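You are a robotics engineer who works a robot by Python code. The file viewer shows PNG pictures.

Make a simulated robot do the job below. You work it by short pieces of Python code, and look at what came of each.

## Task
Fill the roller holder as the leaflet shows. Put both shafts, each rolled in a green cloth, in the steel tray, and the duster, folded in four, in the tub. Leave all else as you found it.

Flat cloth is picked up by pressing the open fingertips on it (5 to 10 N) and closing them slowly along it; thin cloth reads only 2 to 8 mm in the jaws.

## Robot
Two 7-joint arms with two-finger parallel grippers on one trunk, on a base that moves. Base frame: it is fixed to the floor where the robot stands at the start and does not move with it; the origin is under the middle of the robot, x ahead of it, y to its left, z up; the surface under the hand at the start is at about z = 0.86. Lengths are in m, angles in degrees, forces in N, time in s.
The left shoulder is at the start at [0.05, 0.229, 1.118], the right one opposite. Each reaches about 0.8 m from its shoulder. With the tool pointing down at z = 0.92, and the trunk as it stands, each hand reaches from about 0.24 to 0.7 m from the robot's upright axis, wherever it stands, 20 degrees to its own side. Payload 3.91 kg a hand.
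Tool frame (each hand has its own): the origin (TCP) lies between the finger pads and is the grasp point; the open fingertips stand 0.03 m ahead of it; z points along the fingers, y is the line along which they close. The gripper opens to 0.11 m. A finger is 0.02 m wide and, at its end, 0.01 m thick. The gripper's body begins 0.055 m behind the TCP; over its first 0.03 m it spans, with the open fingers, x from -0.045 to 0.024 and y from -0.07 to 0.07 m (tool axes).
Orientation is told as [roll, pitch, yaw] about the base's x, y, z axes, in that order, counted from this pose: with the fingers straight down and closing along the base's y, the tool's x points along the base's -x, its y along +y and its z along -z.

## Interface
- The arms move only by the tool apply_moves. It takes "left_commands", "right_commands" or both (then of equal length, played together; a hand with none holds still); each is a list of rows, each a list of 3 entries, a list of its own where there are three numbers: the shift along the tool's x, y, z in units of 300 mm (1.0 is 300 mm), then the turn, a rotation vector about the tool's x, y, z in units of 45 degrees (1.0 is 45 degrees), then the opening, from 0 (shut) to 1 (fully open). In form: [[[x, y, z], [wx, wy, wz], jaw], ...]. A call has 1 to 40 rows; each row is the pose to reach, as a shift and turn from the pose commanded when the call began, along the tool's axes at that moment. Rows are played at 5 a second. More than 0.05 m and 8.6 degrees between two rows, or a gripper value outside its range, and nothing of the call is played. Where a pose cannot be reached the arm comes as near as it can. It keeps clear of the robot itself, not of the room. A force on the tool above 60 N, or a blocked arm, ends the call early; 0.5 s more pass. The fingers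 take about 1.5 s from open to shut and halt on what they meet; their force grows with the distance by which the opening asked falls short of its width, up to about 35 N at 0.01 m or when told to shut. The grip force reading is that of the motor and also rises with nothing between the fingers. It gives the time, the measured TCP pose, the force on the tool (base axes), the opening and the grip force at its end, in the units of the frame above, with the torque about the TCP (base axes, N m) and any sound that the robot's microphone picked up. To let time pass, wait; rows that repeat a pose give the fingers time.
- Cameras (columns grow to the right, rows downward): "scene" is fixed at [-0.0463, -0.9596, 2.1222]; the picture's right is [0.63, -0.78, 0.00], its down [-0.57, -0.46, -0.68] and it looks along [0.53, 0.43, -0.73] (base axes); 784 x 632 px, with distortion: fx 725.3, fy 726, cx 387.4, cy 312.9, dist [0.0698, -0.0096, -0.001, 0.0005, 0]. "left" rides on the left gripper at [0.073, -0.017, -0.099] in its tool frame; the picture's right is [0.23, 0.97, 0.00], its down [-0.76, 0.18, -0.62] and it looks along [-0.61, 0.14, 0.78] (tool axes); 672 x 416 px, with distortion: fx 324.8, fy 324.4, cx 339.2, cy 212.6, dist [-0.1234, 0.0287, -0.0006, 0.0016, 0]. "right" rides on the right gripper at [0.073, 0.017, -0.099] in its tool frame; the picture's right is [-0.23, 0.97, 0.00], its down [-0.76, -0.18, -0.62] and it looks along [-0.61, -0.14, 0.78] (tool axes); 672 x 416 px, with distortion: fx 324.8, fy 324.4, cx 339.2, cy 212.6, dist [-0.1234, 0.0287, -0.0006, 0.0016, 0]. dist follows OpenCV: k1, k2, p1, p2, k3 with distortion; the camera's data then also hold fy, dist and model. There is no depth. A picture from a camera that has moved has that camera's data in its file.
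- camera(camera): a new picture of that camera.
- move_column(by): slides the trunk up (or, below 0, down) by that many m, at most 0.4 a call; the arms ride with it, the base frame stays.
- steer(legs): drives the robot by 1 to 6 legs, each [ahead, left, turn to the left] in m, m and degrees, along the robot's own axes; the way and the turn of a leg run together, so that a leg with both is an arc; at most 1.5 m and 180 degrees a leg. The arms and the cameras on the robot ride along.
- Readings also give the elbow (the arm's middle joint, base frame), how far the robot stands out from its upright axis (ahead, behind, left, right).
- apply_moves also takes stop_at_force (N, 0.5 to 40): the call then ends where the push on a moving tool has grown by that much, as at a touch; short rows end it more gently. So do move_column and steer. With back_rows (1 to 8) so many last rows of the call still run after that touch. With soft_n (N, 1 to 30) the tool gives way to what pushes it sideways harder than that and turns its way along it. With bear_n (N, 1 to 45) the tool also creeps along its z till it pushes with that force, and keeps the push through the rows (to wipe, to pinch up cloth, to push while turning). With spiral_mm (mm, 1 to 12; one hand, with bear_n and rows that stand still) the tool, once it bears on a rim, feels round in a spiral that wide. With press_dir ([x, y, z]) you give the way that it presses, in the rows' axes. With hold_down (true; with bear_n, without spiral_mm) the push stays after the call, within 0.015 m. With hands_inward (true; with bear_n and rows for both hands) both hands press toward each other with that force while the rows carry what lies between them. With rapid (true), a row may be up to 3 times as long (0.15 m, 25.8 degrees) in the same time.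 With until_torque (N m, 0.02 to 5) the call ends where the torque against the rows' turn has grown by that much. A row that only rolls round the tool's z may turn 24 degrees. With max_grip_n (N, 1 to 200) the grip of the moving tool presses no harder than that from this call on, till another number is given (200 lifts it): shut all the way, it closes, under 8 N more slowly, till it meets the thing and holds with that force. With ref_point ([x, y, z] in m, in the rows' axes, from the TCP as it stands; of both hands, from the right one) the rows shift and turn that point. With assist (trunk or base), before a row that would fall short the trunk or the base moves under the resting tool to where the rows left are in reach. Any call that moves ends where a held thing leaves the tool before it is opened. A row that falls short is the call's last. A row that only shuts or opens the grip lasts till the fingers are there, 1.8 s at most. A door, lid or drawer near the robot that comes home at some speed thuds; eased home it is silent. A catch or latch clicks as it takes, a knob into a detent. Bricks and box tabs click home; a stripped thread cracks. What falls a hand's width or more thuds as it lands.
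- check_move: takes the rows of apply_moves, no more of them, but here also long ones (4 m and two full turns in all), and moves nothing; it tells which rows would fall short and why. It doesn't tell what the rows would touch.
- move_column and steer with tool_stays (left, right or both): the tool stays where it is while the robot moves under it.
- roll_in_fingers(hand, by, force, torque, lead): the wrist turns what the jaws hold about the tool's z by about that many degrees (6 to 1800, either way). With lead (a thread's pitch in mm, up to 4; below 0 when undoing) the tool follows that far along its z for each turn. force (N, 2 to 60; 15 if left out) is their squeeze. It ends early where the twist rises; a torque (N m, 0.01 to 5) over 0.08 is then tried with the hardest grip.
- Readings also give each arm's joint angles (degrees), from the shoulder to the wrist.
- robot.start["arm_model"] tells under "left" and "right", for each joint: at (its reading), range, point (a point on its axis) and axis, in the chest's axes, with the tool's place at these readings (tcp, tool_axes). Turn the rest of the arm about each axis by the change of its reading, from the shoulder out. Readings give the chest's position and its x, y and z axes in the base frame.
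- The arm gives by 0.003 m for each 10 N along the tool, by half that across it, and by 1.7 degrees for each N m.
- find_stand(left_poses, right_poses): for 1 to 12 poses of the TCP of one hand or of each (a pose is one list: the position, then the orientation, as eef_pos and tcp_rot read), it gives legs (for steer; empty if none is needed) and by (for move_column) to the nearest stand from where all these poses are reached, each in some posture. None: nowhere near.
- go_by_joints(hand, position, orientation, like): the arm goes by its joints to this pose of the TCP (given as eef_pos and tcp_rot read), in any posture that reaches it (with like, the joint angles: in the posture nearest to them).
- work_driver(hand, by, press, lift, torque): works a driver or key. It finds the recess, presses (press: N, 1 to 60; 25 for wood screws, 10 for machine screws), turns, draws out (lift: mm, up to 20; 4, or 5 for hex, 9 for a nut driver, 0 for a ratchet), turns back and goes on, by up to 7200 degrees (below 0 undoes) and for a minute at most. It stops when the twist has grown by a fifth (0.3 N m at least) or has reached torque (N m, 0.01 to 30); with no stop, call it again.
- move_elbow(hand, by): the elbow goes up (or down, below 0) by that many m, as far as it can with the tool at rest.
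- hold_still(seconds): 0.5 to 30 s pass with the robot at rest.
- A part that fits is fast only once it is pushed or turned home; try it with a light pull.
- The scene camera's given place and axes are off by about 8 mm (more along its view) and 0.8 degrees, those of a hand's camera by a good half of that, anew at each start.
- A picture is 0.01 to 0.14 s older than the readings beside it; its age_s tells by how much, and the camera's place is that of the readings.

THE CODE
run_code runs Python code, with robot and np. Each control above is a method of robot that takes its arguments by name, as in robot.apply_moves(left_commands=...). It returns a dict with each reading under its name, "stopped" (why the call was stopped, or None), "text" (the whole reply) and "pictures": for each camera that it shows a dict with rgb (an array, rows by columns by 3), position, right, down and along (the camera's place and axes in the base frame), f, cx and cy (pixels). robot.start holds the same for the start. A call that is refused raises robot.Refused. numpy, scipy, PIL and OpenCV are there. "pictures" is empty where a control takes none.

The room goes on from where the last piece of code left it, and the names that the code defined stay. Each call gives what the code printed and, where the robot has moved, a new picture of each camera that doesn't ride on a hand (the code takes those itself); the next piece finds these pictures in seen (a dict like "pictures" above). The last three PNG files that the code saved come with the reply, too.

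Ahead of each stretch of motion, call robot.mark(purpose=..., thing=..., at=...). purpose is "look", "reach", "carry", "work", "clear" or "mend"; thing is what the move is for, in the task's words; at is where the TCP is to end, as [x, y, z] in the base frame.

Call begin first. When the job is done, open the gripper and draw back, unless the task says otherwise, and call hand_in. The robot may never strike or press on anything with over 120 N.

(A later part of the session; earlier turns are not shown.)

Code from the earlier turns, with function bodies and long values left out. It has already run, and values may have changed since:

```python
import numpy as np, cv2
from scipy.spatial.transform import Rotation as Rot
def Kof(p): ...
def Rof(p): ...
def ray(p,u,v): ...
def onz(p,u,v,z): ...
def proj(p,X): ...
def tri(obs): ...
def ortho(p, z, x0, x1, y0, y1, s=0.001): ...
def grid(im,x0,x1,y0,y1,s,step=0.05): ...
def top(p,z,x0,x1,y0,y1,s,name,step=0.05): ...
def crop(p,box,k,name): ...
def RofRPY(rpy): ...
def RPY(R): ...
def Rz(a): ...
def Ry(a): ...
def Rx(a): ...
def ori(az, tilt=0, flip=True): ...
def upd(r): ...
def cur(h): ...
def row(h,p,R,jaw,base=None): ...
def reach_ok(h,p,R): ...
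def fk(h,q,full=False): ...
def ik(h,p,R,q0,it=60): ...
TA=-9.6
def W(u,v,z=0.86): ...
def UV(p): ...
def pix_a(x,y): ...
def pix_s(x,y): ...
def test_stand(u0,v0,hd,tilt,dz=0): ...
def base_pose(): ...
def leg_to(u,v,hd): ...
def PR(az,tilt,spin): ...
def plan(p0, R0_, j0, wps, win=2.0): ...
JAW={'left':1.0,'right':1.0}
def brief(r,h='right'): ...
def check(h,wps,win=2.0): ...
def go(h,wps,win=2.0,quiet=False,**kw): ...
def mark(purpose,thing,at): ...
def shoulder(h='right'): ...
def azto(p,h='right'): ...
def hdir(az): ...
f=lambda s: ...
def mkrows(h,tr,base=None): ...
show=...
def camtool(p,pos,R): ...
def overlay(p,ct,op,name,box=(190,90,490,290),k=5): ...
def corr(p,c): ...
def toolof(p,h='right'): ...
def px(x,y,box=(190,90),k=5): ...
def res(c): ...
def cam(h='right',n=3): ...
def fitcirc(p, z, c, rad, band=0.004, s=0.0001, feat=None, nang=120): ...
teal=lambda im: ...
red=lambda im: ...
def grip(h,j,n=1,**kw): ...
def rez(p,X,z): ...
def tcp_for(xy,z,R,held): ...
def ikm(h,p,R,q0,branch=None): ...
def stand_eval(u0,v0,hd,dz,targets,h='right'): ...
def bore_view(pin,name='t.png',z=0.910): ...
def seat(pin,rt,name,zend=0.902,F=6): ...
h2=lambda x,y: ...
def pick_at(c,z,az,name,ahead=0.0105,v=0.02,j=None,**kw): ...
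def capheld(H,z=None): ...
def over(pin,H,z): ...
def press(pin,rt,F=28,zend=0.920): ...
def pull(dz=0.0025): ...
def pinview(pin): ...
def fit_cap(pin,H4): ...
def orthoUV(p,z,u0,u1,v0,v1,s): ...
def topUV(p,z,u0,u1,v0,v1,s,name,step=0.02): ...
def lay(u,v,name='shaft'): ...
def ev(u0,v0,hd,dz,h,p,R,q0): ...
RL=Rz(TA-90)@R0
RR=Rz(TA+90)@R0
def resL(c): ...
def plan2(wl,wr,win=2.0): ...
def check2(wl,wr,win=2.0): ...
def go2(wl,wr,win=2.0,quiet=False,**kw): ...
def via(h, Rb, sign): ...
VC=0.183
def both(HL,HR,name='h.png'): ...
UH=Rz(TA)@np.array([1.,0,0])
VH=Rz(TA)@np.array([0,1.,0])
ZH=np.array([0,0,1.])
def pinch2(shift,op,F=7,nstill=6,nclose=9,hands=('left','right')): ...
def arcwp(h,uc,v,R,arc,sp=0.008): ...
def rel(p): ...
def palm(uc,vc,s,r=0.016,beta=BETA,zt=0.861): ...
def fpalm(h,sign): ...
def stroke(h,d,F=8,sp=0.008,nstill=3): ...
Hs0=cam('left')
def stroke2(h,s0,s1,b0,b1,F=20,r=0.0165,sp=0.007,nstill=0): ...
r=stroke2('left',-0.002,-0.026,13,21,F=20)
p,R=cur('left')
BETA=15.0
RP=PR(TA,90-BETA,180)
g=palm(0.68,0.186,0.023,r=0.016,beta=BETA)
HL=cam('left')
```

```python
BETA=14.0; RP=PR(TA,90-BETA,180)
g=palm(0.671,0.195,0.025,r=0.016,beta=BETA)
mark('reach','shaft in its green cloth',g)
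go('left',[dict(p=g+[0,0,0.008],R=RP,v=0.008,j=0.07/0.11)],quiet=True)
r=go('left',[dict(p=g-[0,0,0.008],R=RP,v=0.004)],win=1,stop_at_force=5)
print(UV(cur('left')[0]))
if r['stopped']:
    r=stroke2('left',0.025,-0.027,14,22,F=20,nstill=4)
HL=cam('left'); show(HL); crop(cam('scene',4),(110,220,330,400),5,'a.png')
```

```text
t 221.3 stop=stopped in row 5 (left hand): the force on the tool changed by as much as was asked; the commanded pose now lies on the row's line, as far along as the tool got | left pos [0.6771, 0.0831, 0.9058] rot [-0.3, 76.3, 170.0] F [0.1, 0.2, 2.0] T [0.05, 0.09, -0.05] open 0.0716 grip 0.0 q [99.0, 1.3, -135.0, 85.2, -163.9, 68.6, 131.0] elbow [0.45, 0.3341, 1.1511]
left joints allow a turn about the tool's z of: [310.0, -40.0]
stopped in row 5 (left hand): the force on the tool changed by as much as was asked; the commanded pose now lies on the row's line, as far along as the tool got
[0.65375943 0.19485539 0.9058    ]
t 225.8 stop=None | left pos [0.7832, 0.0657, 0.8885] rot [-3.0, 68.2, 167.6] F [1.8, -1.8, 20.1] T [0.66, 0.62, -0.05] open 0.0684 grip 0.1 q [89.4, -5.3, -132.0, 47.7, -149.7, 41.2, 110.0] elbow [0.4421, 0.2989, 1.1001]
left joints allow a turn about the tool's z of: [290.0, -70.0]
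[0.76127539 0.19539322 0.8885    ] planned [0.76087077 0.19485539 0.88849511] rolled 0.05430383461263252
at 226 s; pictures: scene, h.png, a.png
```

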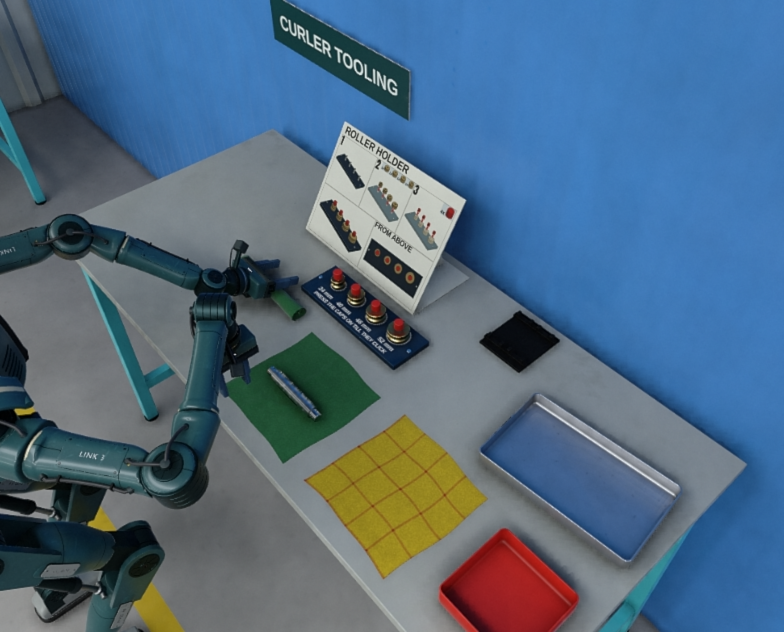

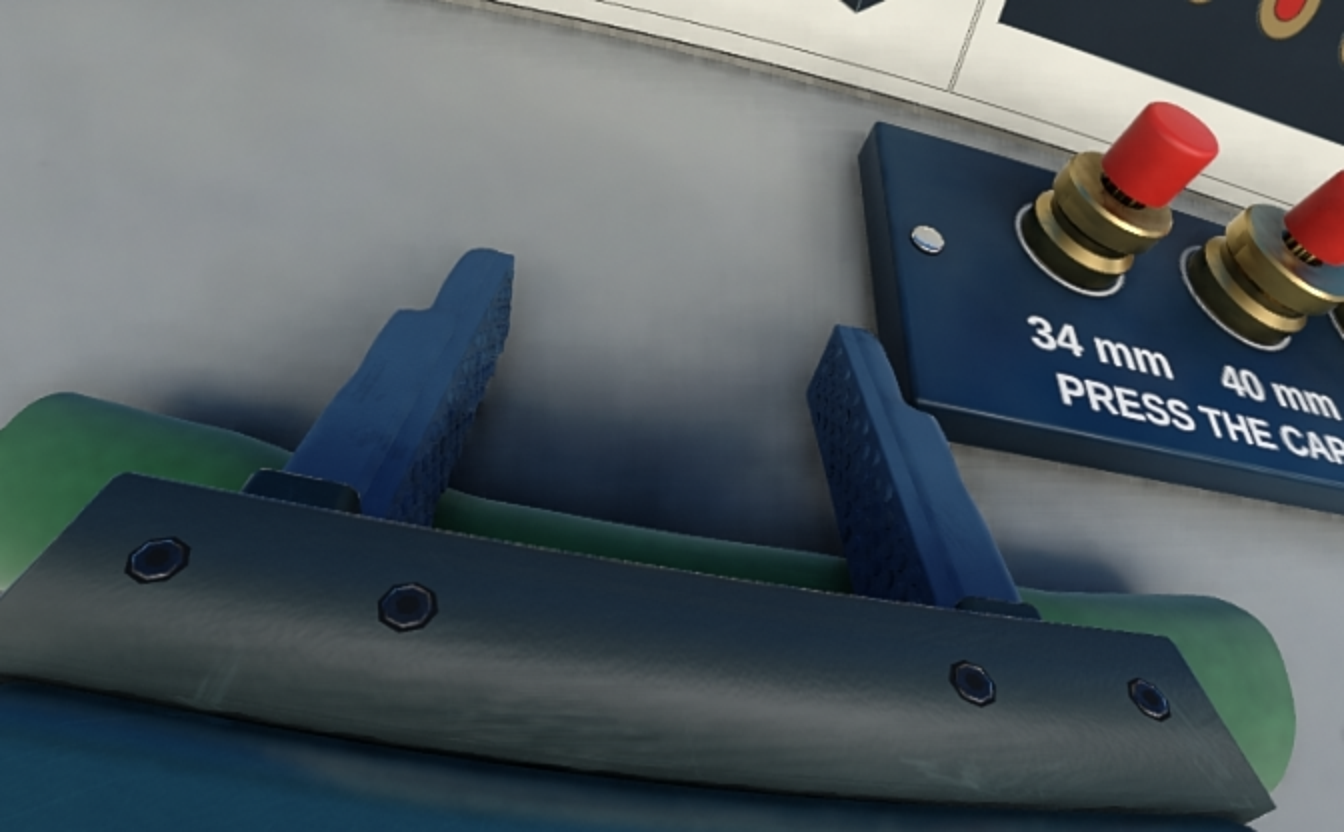

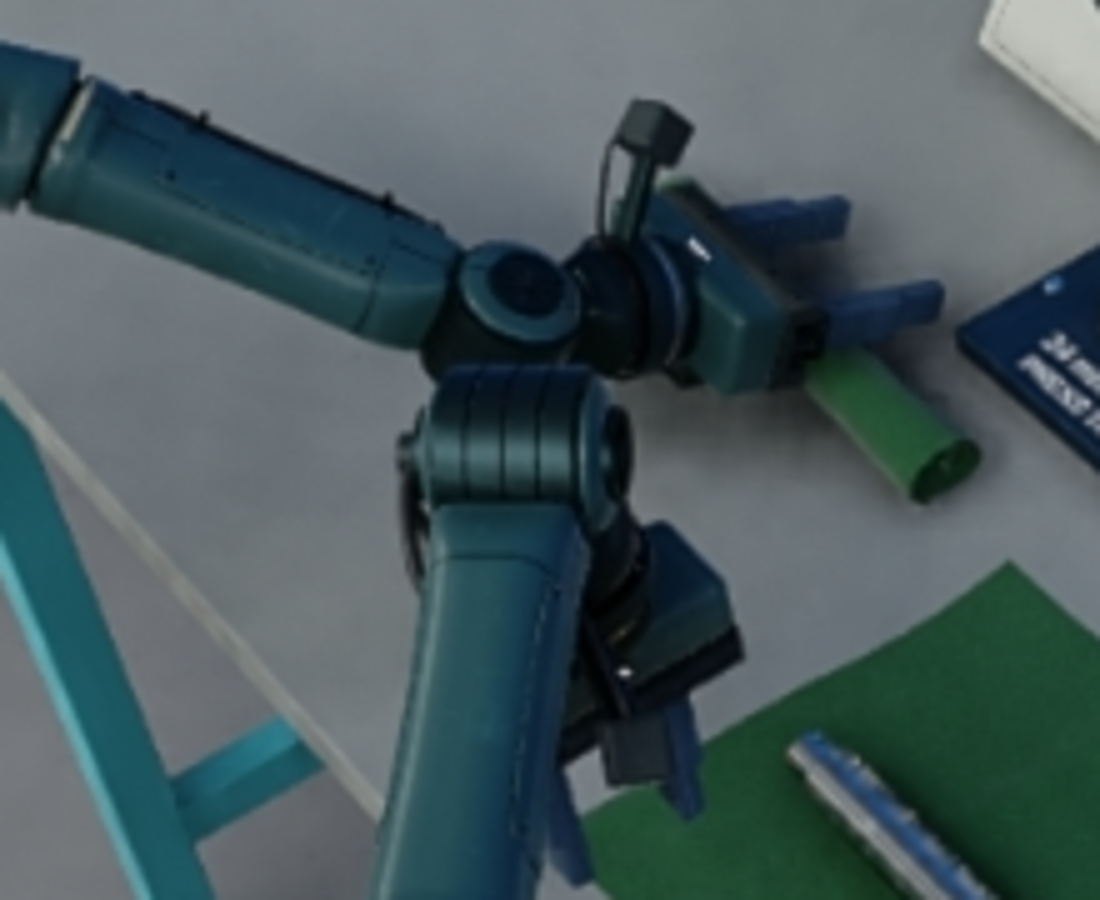

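```python
p,R=cur('left')
mark('clear','shaft in its green cloth',W(0.70,0.195,0.95))
go('left',[dict(p=p+[0,0,0.026],v=0.008),dict(p=W(0.715,0.195,0.955),v=0.025)])
HL=cam('left'); show(HL); crop(cam('scene',4),(110,220,330,400),5,'a.png')
topUV(HL,0.877,0.62,0.82,0.04,0.34,0.0003,'b.png',0.01); print(UV(cur('left')[0]))
```

```text
t 227.9 stop=None | left pos [0.7365, 0.0743, 0.9442] rot [0.3, 68.1, 170.6] F [0.3, 0.2, 1.2] T [0.02, 0.15, -0.04] open 0.0686 grip 0.1 q [101.5, 2.0, -129.8, 72.0, -149.3, 52.1, 114.4] elbow [0.4481, 0.337, 1.167]
left joints allow a turn about the tool's z of: [300.0, -80.0]
[0.71379516 0.19608469 0.9442    ]
at 228 s; pictures: scene, h.png, a.png, b.png
```

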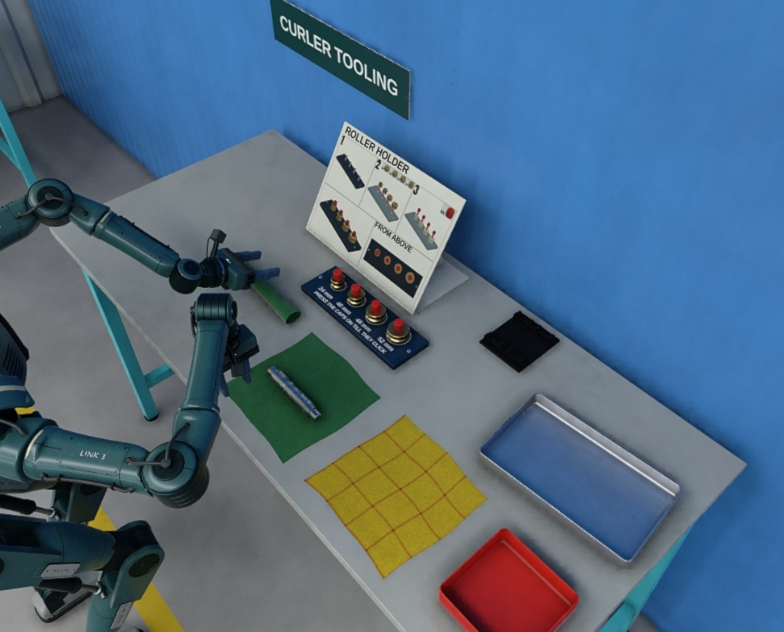

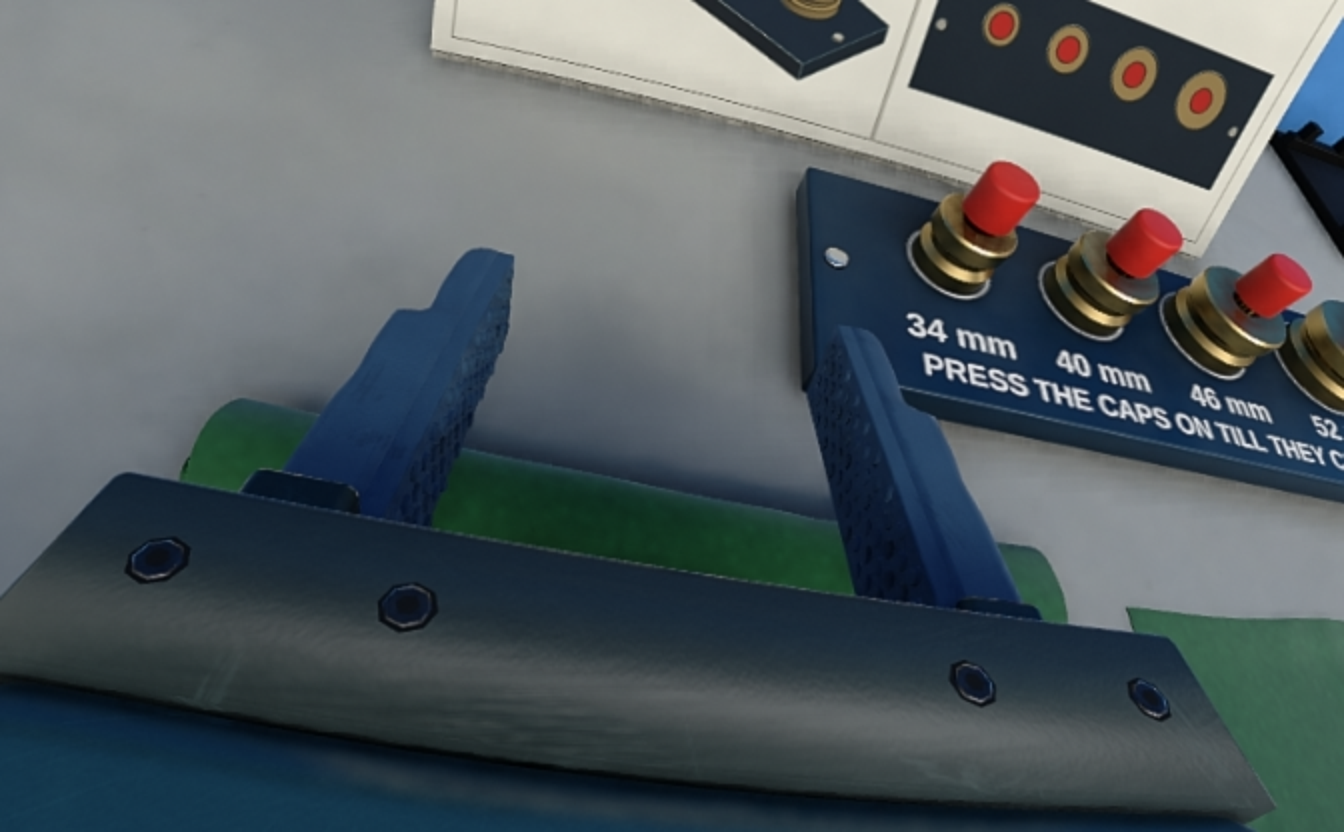

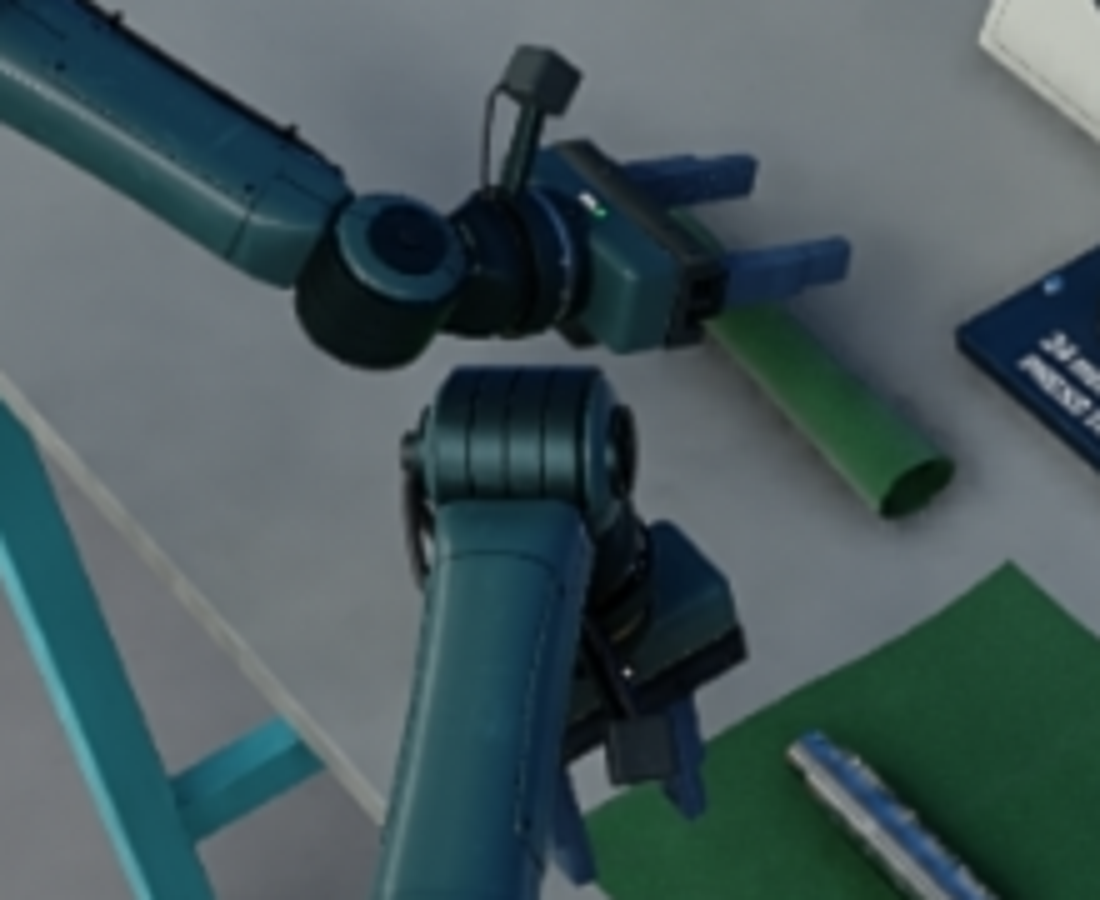

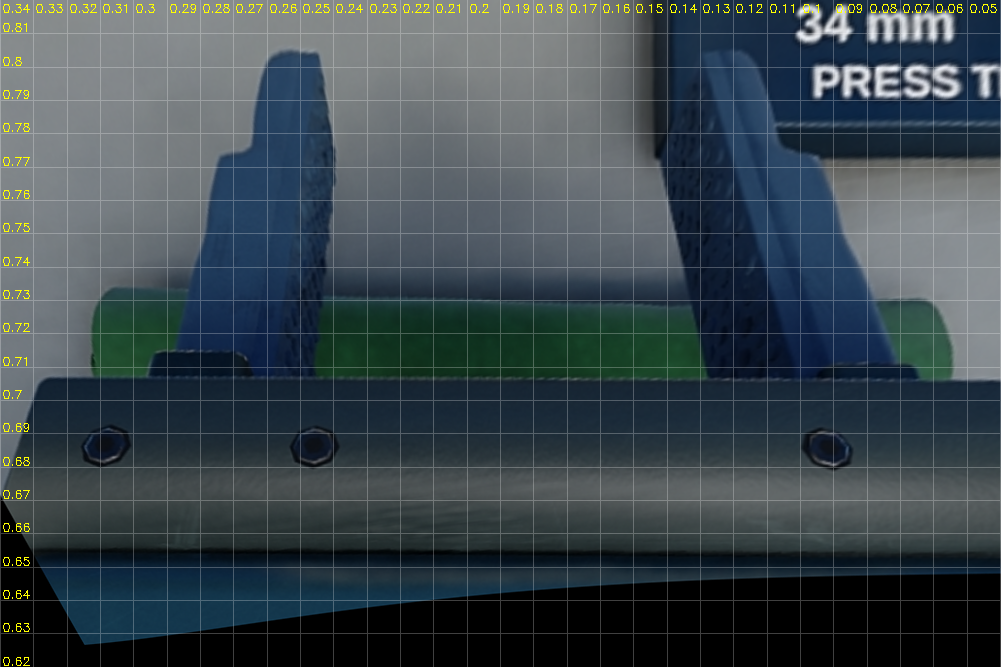

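```python
def fback(h,Rb_spin):
    # from the flat rolling pose back to upright
    t0=RPY(cur(h)[1])[1]
    return lambda s: PR(TA,t0*(1-s),180+(Rb_spin-180)*s)
OP=0.035; VC2=-0.121
wl=[dict(p=W(0.50,VC+0.07,0.965),Rf=fback('left',270),j=OP/0.11)]
wr=[dict(n=3),dict(p=W(0.497,VC-0.07,0.965),R=RR,j=OP/0.11,v=0.022)]
r=check2(wl,wr)
if 'every row' in r['text']:
    mark('reach','green cloth',W(0.497,VC2,0.89))
    go2(wl,wr)
    r=upd(robot.steer(legs=[leg_to(0.032,VC2,0)])); brief(r,['left','right']); c,h=base_pose();print(UV(c),h-TA)
    HL=cam('left');HR=cam('right');both(HL,HR)
    topUV(HL,0.86,0.42,0.64,-0.2,0.04,0.0003,'a.png',0.01);topUV(HR,0.86,0.42,0.64,-0.28,-0.04,0.0003,'b.png',0.01)
    print(UV(HL['tool'][0]),UV(HR['tool'][0]))
```

```text
17 rows every row is in reach
t 231.7 stop=None | left pos [0.5357, 0.1664, 0.9652] rot [0.1, 0.1, -99.8] F [-0.2, 0.4, 0.4] T [-0.04, -0.02, -0.01] open 0.0346 grip 0.1 q [105.5, 23.5, -103.6, 92.2, -76.0, 82.4, 156.0] elbow [0.443, 0.45, 1.19]
right pos [0.5089, 0.0288, 0.965] rot [-0.1, 0.4, 80.3] F [0.1, 0.1, 0.2] T [-0.02, 0.01, 0.0] open 0.0367 grip 0.0 q [88.4, 24.1, -81.0, 92.9, -91.3, 98.7, 158.6] elbow [0.3379, -0.2139, 1.112]
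left joints allow a turn about the tool's z of: [330.0, -30.0]
right joints allow a turn about the tool's z of: [10.0, -330.0]
t 235.0 stop=None | left pos [0.4883, -0.1331, 0.9651] rot [0.1, 0.1, -99.6] F [-0.2, -0.1, 0.5] T [0.02, -0.02, -0.01] open 0.0346 grip 0.2 q [105.5, 23.5, -103.6, 92.2, -76.1, 82.4, 155.9] elbow [0.3939, 0.15, 1.19]
right pos [0.4621, -0.2712, 0.9653] rot [-0.1, -0.3, 80.6] F [0.1, 0.5, 0.0] T [-0.08, 0.0, 0.0] open 0.0367 grip 0.2 q [88.2, 24.4, -80.7, 93.1, -91.1, 98.3, 158.4] elbow [0.2923, -0.5158, 1.111]
[ 0.03210459 -0.12205522  1.1163    ] 0.21303346820636193
[ 0.50425884 -0.04976511  0.96407024] [ 0.50079515 -0.19100681  0.96535709]
at 235 s; pictures: scene, h.png, a.png, b.png
```

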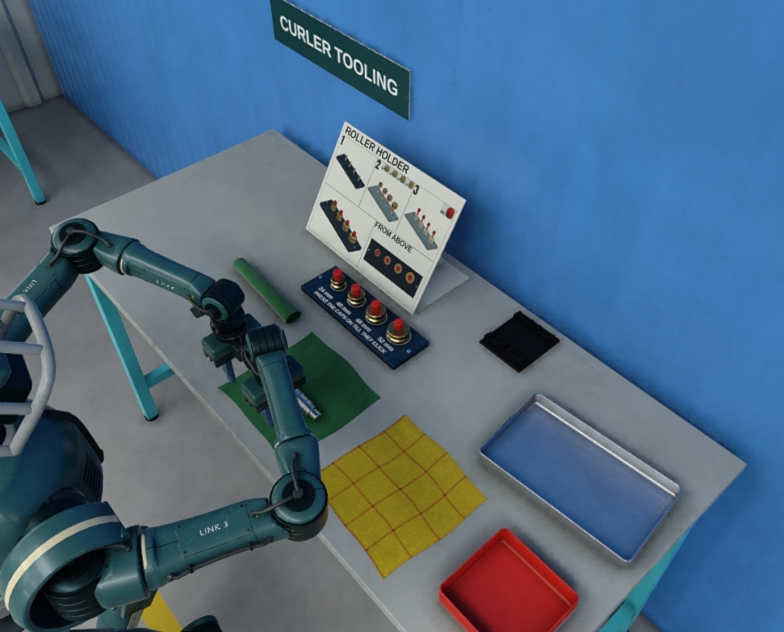

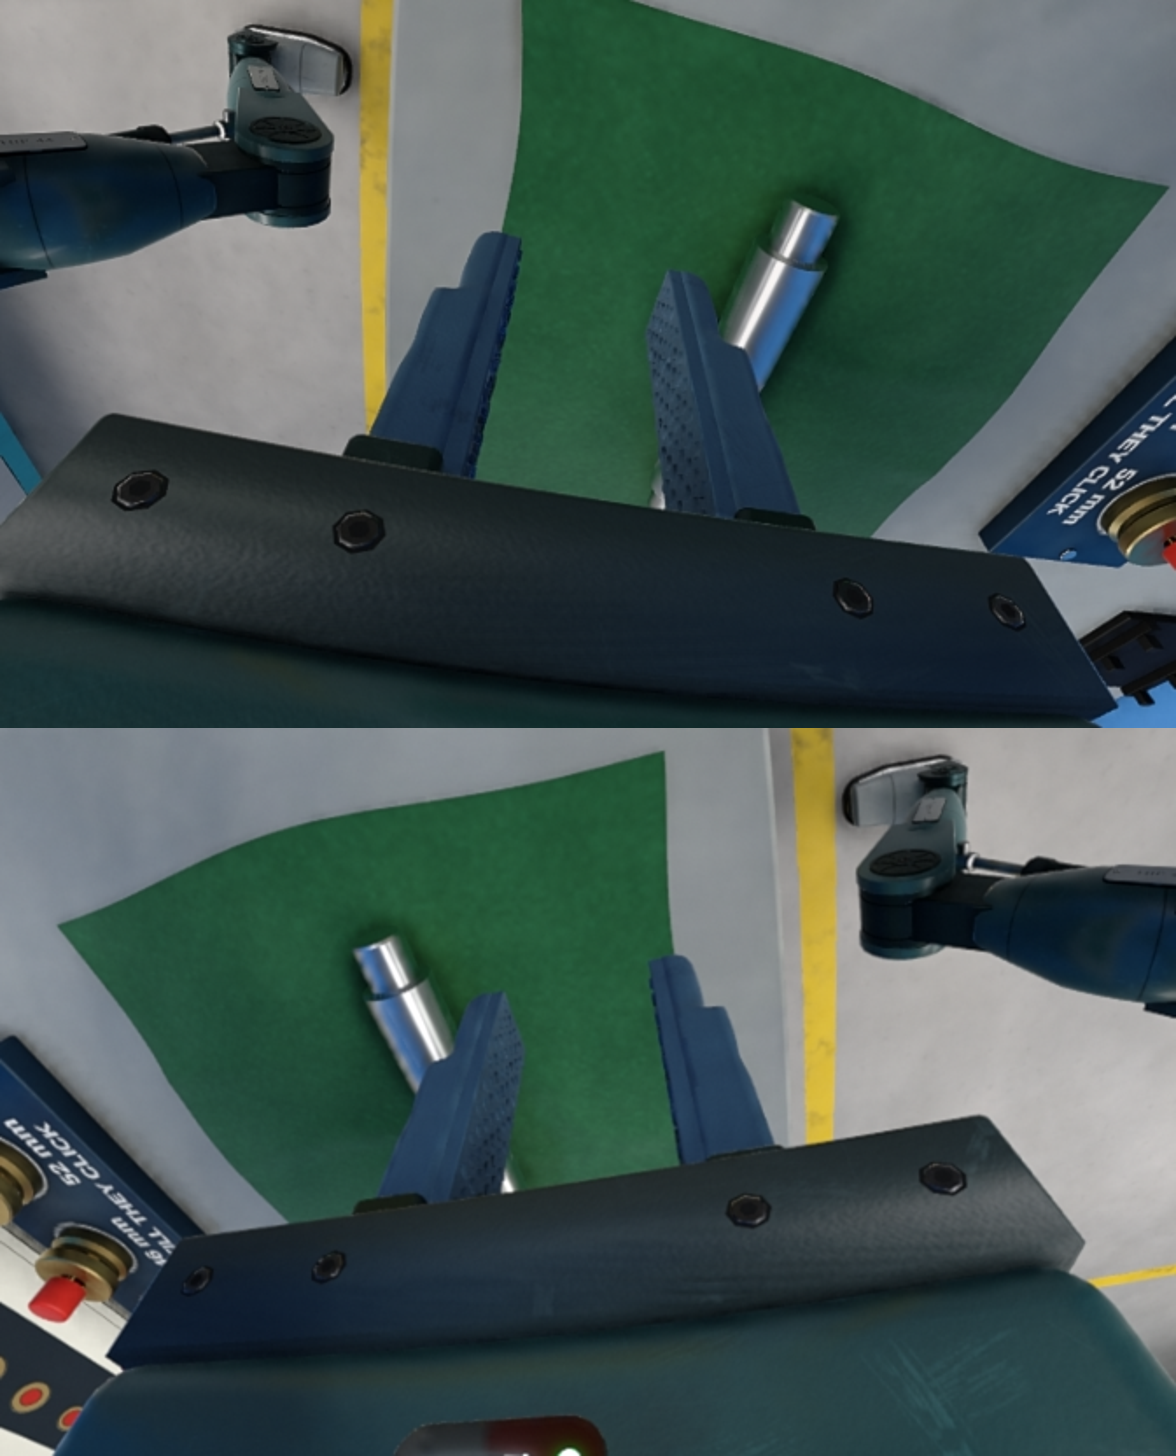

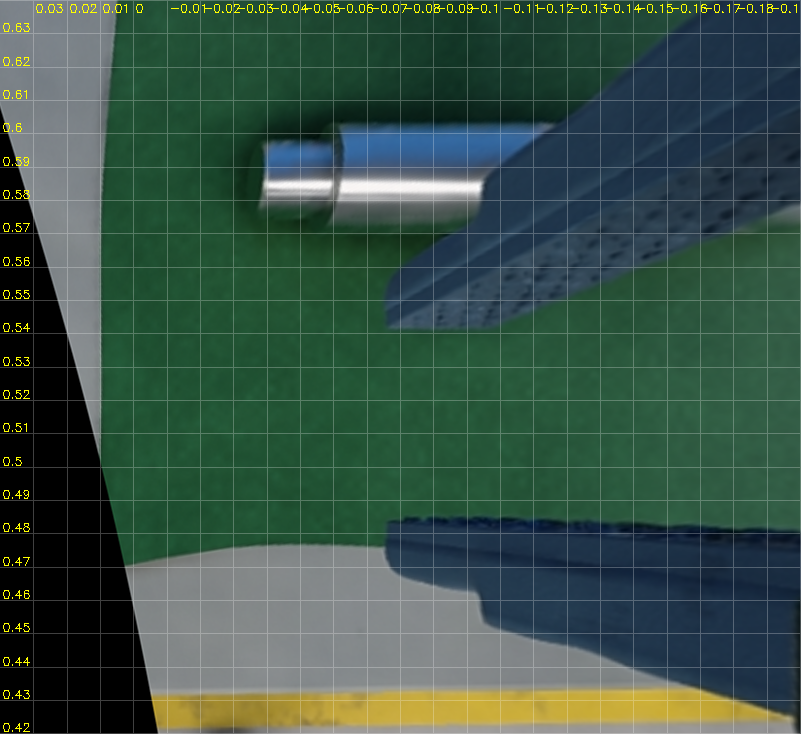

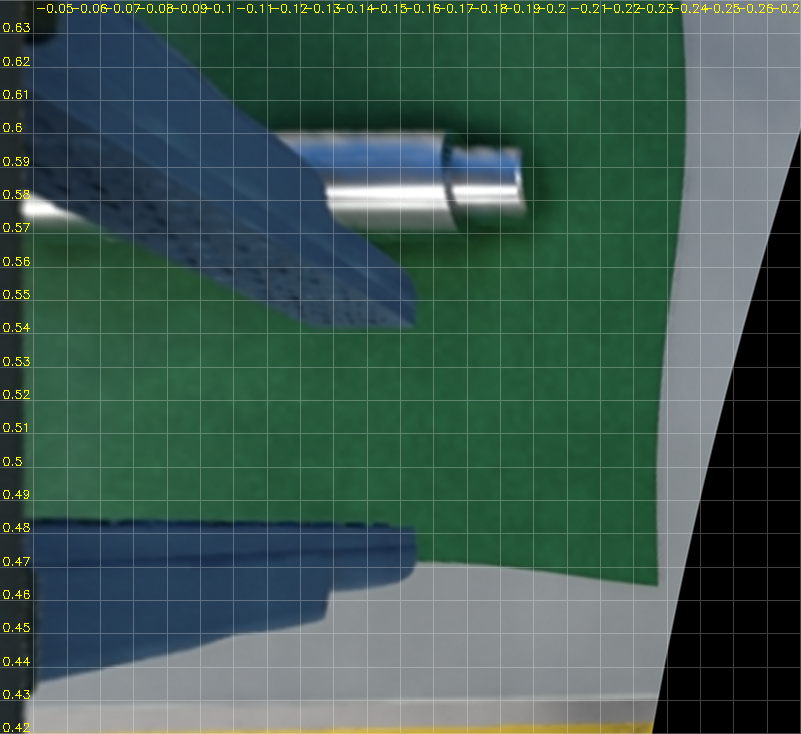

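```python
VC2=-0.115
go2([dict(p=W(0.5008,VC2+0.07,0.91),R=RL,v=0.022),dict(p=W(0.5008,VC2+0.07,0.895),v=0.01)],[dict(p=W(0.4962,VC2-0.07,0.91),R=RR,v=0.022),dict(p=W(0.4962,VC2-0.07,0.895),v=0.01)],quiet=True)
mark('work','green cloth',W(0.515,VC2,0.89))
r=pinch2(0.016*UH,OP,nstill=5,nclose=8)
HL=cam('left');HR=cam('right');both(HL,HR)
print(UV(cur('left')[0]),UV(cur('right')[0]))
```

```text
t 239.9 stop=None | left pos [0.5015, -0.1314, 0.8907] rot [0.1, -0.1, -99.6] F [-1.6, -0.1, 5.4] T [0.0, -0.02, 0.0] open 0.0074 grip 9.6 q [97.9, 22.5, -107.4, 89.1, -82.3, 75.8, 154.3] elbow [0.402, 0.143, 1.1509]
right pos [0.4728, -0.2677, 0.8921] rot [-0.1, -0.3, 80.4] F [-1.1, 0.3, 6.2] T [0.0, 0.07, 0.0] open 0.007 grip 16.5 q [81.6, 23.0, -84.9, 89.7, -97.7, 91.4, 156.5] elbow [0.2931, -0.5089, 1.0749]
left_mean force: [-1.63, 0.3, 7.16]
right_mean force: [-1.02, 0.22, 6.75]
left joints allow a turn about the tool's z of: [320.0, -20.0]
right joints allow a turn about the tool's z of: [10.0, -320.0]
[ 0.51639043 -0.04592535  0.8907    ] [ 0.51082292 -0.18510288  0.8921    ]
at 240 s; pictures: scene, h.png
```

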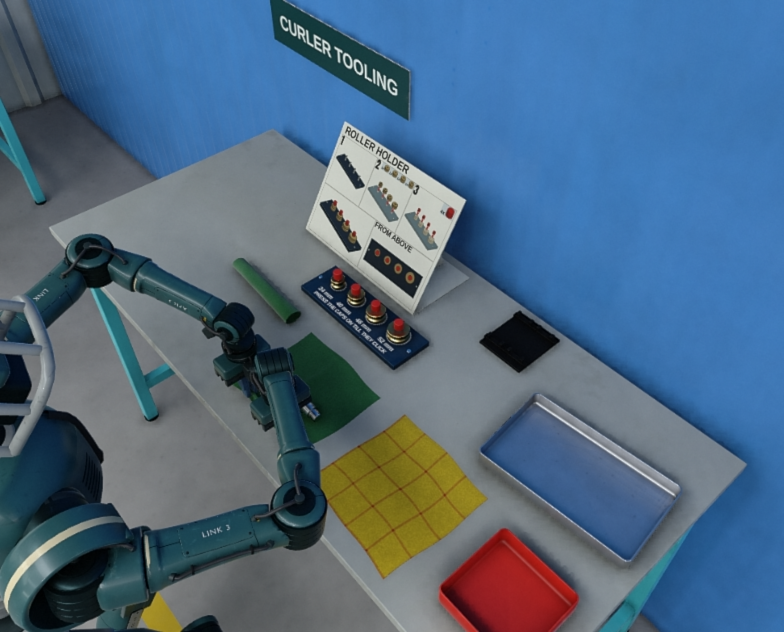

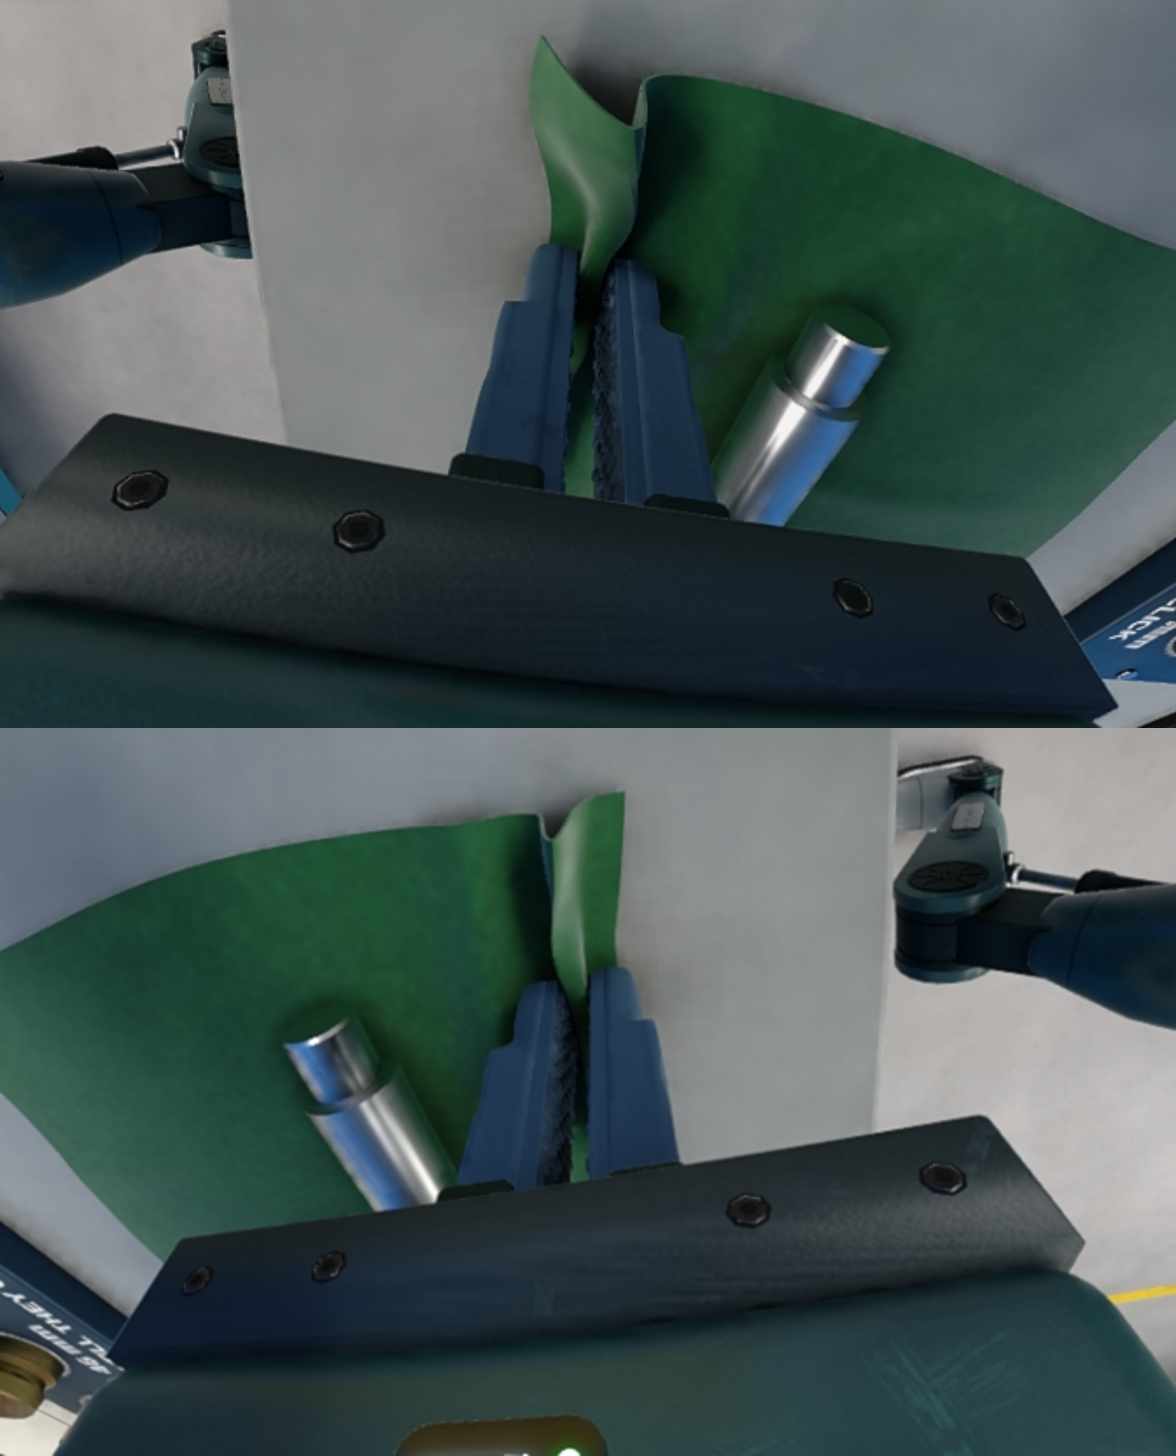

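```python
arc=[(-0.058,0.008),(-0.042,0.027),(-0.016,0.037),(0.010,0.031),(0.03,0.023),(0.043,0.014),(0.047,0.005)]
wl=arcwp('left',0.5805,VC2+0.07,RL,arc); wr=arcwp('right',0.578,VC2-0.07,RR,arc)
r=check2(wl,wr,1.5)
if 'every row' in r['text']:
    mark('work','green cloth',W(0.626,VC2,0.91))
    r=go2(wl,wr,1.5,stop_at_force=15)
    HL=cam('left');HR=cam('right');both(HL,HR)
    print(UV(cur('left')[0]),UV(cur('right')[0]))
```

```text
21 rows every row is in reach
t 246.5 stop=None | left pos [0.6121, -0.1489, 0.907] rot [0.1, 0.0, -99.6] F [-0.8, -1.6, 0.4] T [-0.04, -0.06, -0.01] open 0.0074 grip 10.5 q [94.2, 8.8, -104.2, 51.3, -78.3, 82.0, 131.0] elbow [0.407, 0.0688, 1.1341]
right pos [0.5861, -0.2866, 0.9061] rot [0.0, 0.2, 80.4] F [0.2, 1.8, 0.1] T [0.02, -0.01, 0.0] open 0.007 grip 16.0 q [85.4, 8.0, -84.3, 50.9, -96.9, 91.1, 132.8] elbow [0.324, -0.434, 1.0931]
left joints allow a turn about the tool's z of: [300.0, -40.0]
right joints allow a turn about the tool's z of: [40.0, -300.0]
[ 0.62836004 -0.04473566  0.907     ] [ 0.6256882 -0.1848433  0.9061   ]
at 247 s; pictures: scene, h.png
```

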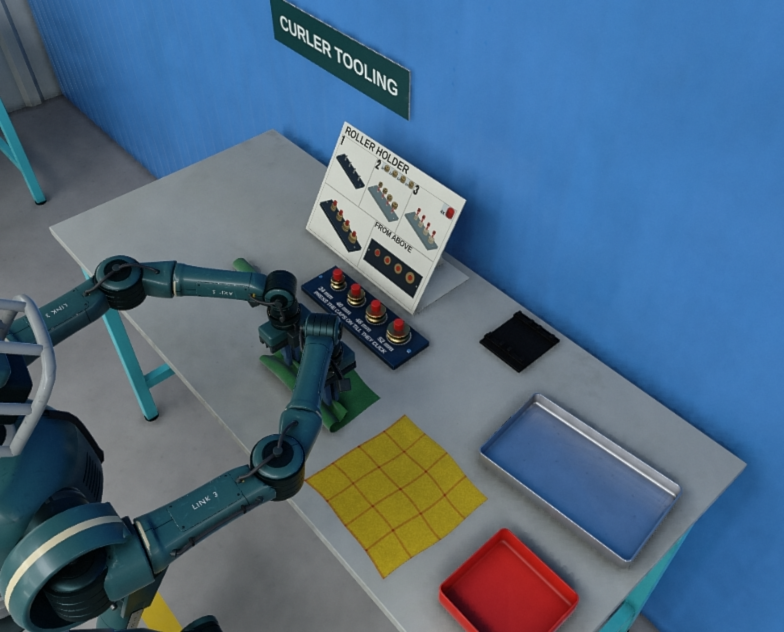

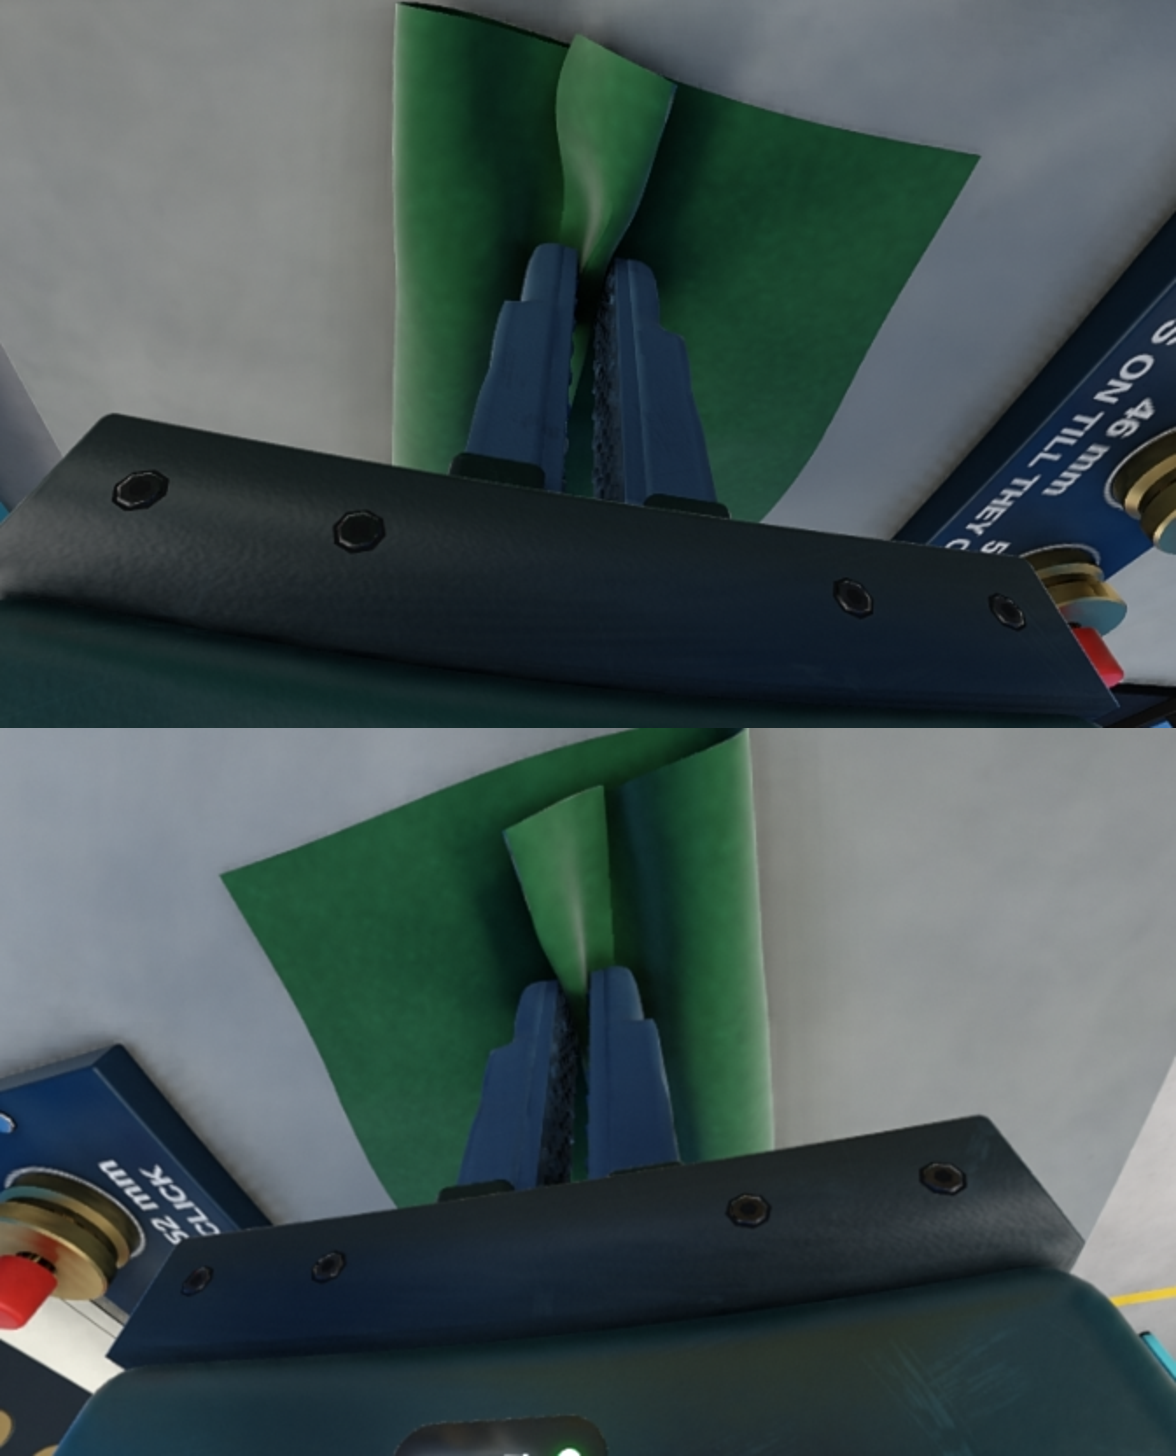

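```python
pl,pr=cur('left')[0],cur('right')[0]
mark('clear','green cloth',pr+0.02*UH+0.05*ZH)
def rel(p): return [dict(p=p+0.014*UH-0.004*ZH,j=0.03/0.11,n=4),dict(p=p+0.018*UH+0.01*ZH,n=2),dict(p=p+0.012*UH+0.055*ZH,v=0.022)]
r=go2(rel(pl),rel(pr),1.5,quiet=True)
HL=cam('left');HR=cam('right')
topUV(HL,0.876,0.52,0.76,-0.2,0.04,0.0003,'a.png',0.01)
BETA=14.0; RP=PR(TA,90-BETA,180)
g=palm(0.597,VC2,0.025,r=0.015,beta=BETA)
wr=[dict(p=g+[0,0,0.062]-0.01*VH,Rf=fpalm('right',+1),j=0.085/0.11),dict(p=g+[0,0,0.014],v=0.018)]
wl=[dict(p=W(0.56,VC2+0.19,0.99),v=0.035),dict(p=W(0.47,VC2+0.27,1.0),j=0.04/0.11),dict(n=9)]
tl,tr=plan2(wl,wr)
extra=[(palm(0.597+d,VC2,0.025-d,0.016,14+d*140),PR(TA,76-d*140,180),0.8) for d in (0,0.028,0.055)]+[(palm(0.654,VC2,0.025,0.016,14),RP,0.8),(palm(0.71,VC2,-0.027,0.016,22),PR(TA,68,180),0.8)]
t=robot.check_move(right_commands=mkrows('right',tr+extra),left_commands=mkrows('left',tl+[tl[-1]]*5))['text']; print(t)
if 'every row' in t:
    mark('reach','shaft in its green cloth',g)
    r=go2(wl,wr)
    HR=cam('right'); show(HR)
    topUV(HR,0.877,0.52,0.76,-0.27,0.04,0.0003,'b.png',0.01); print(UV(cur('right')[0]))
```

```text
every row is in reach
t 253.4 stop=None | left pos [0.4897, 0.075, 1.0006] rot [-0.3, 0.0, -99.6] F [-0.2, -0.3, 0.3] T [0.03, -0.02, -0.01] open 0.0398 grip 0.0 q [112.0, 57.9, -104.3, 105.8, -77.5, 91.4, 136.4] elbow [0.3068, 0.312, 1.18]
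right pos [0.5519, -0.2099, 0.9197] rot [1.1, 75.9, 171.7] F [-1.5, 1.9, 1.8] T [-0.02, 0.18, -0.22] open 0.0835 grip 0.0 q [98.8, 3.1, -128.2, 100.9, -163.9, 84.3, 128.0] elbow [0.328, -0.4119, 1.1519]
left joints allow a turn about the tool's z of: [310.0, -30.0]
right joints allow a turn about the tool's z of: [40.0, -320.0]
[ 0.57917597 -0.1149209   0.9197    ]
at 253 s; pictures: scene, a.png, h.png, b.png
```

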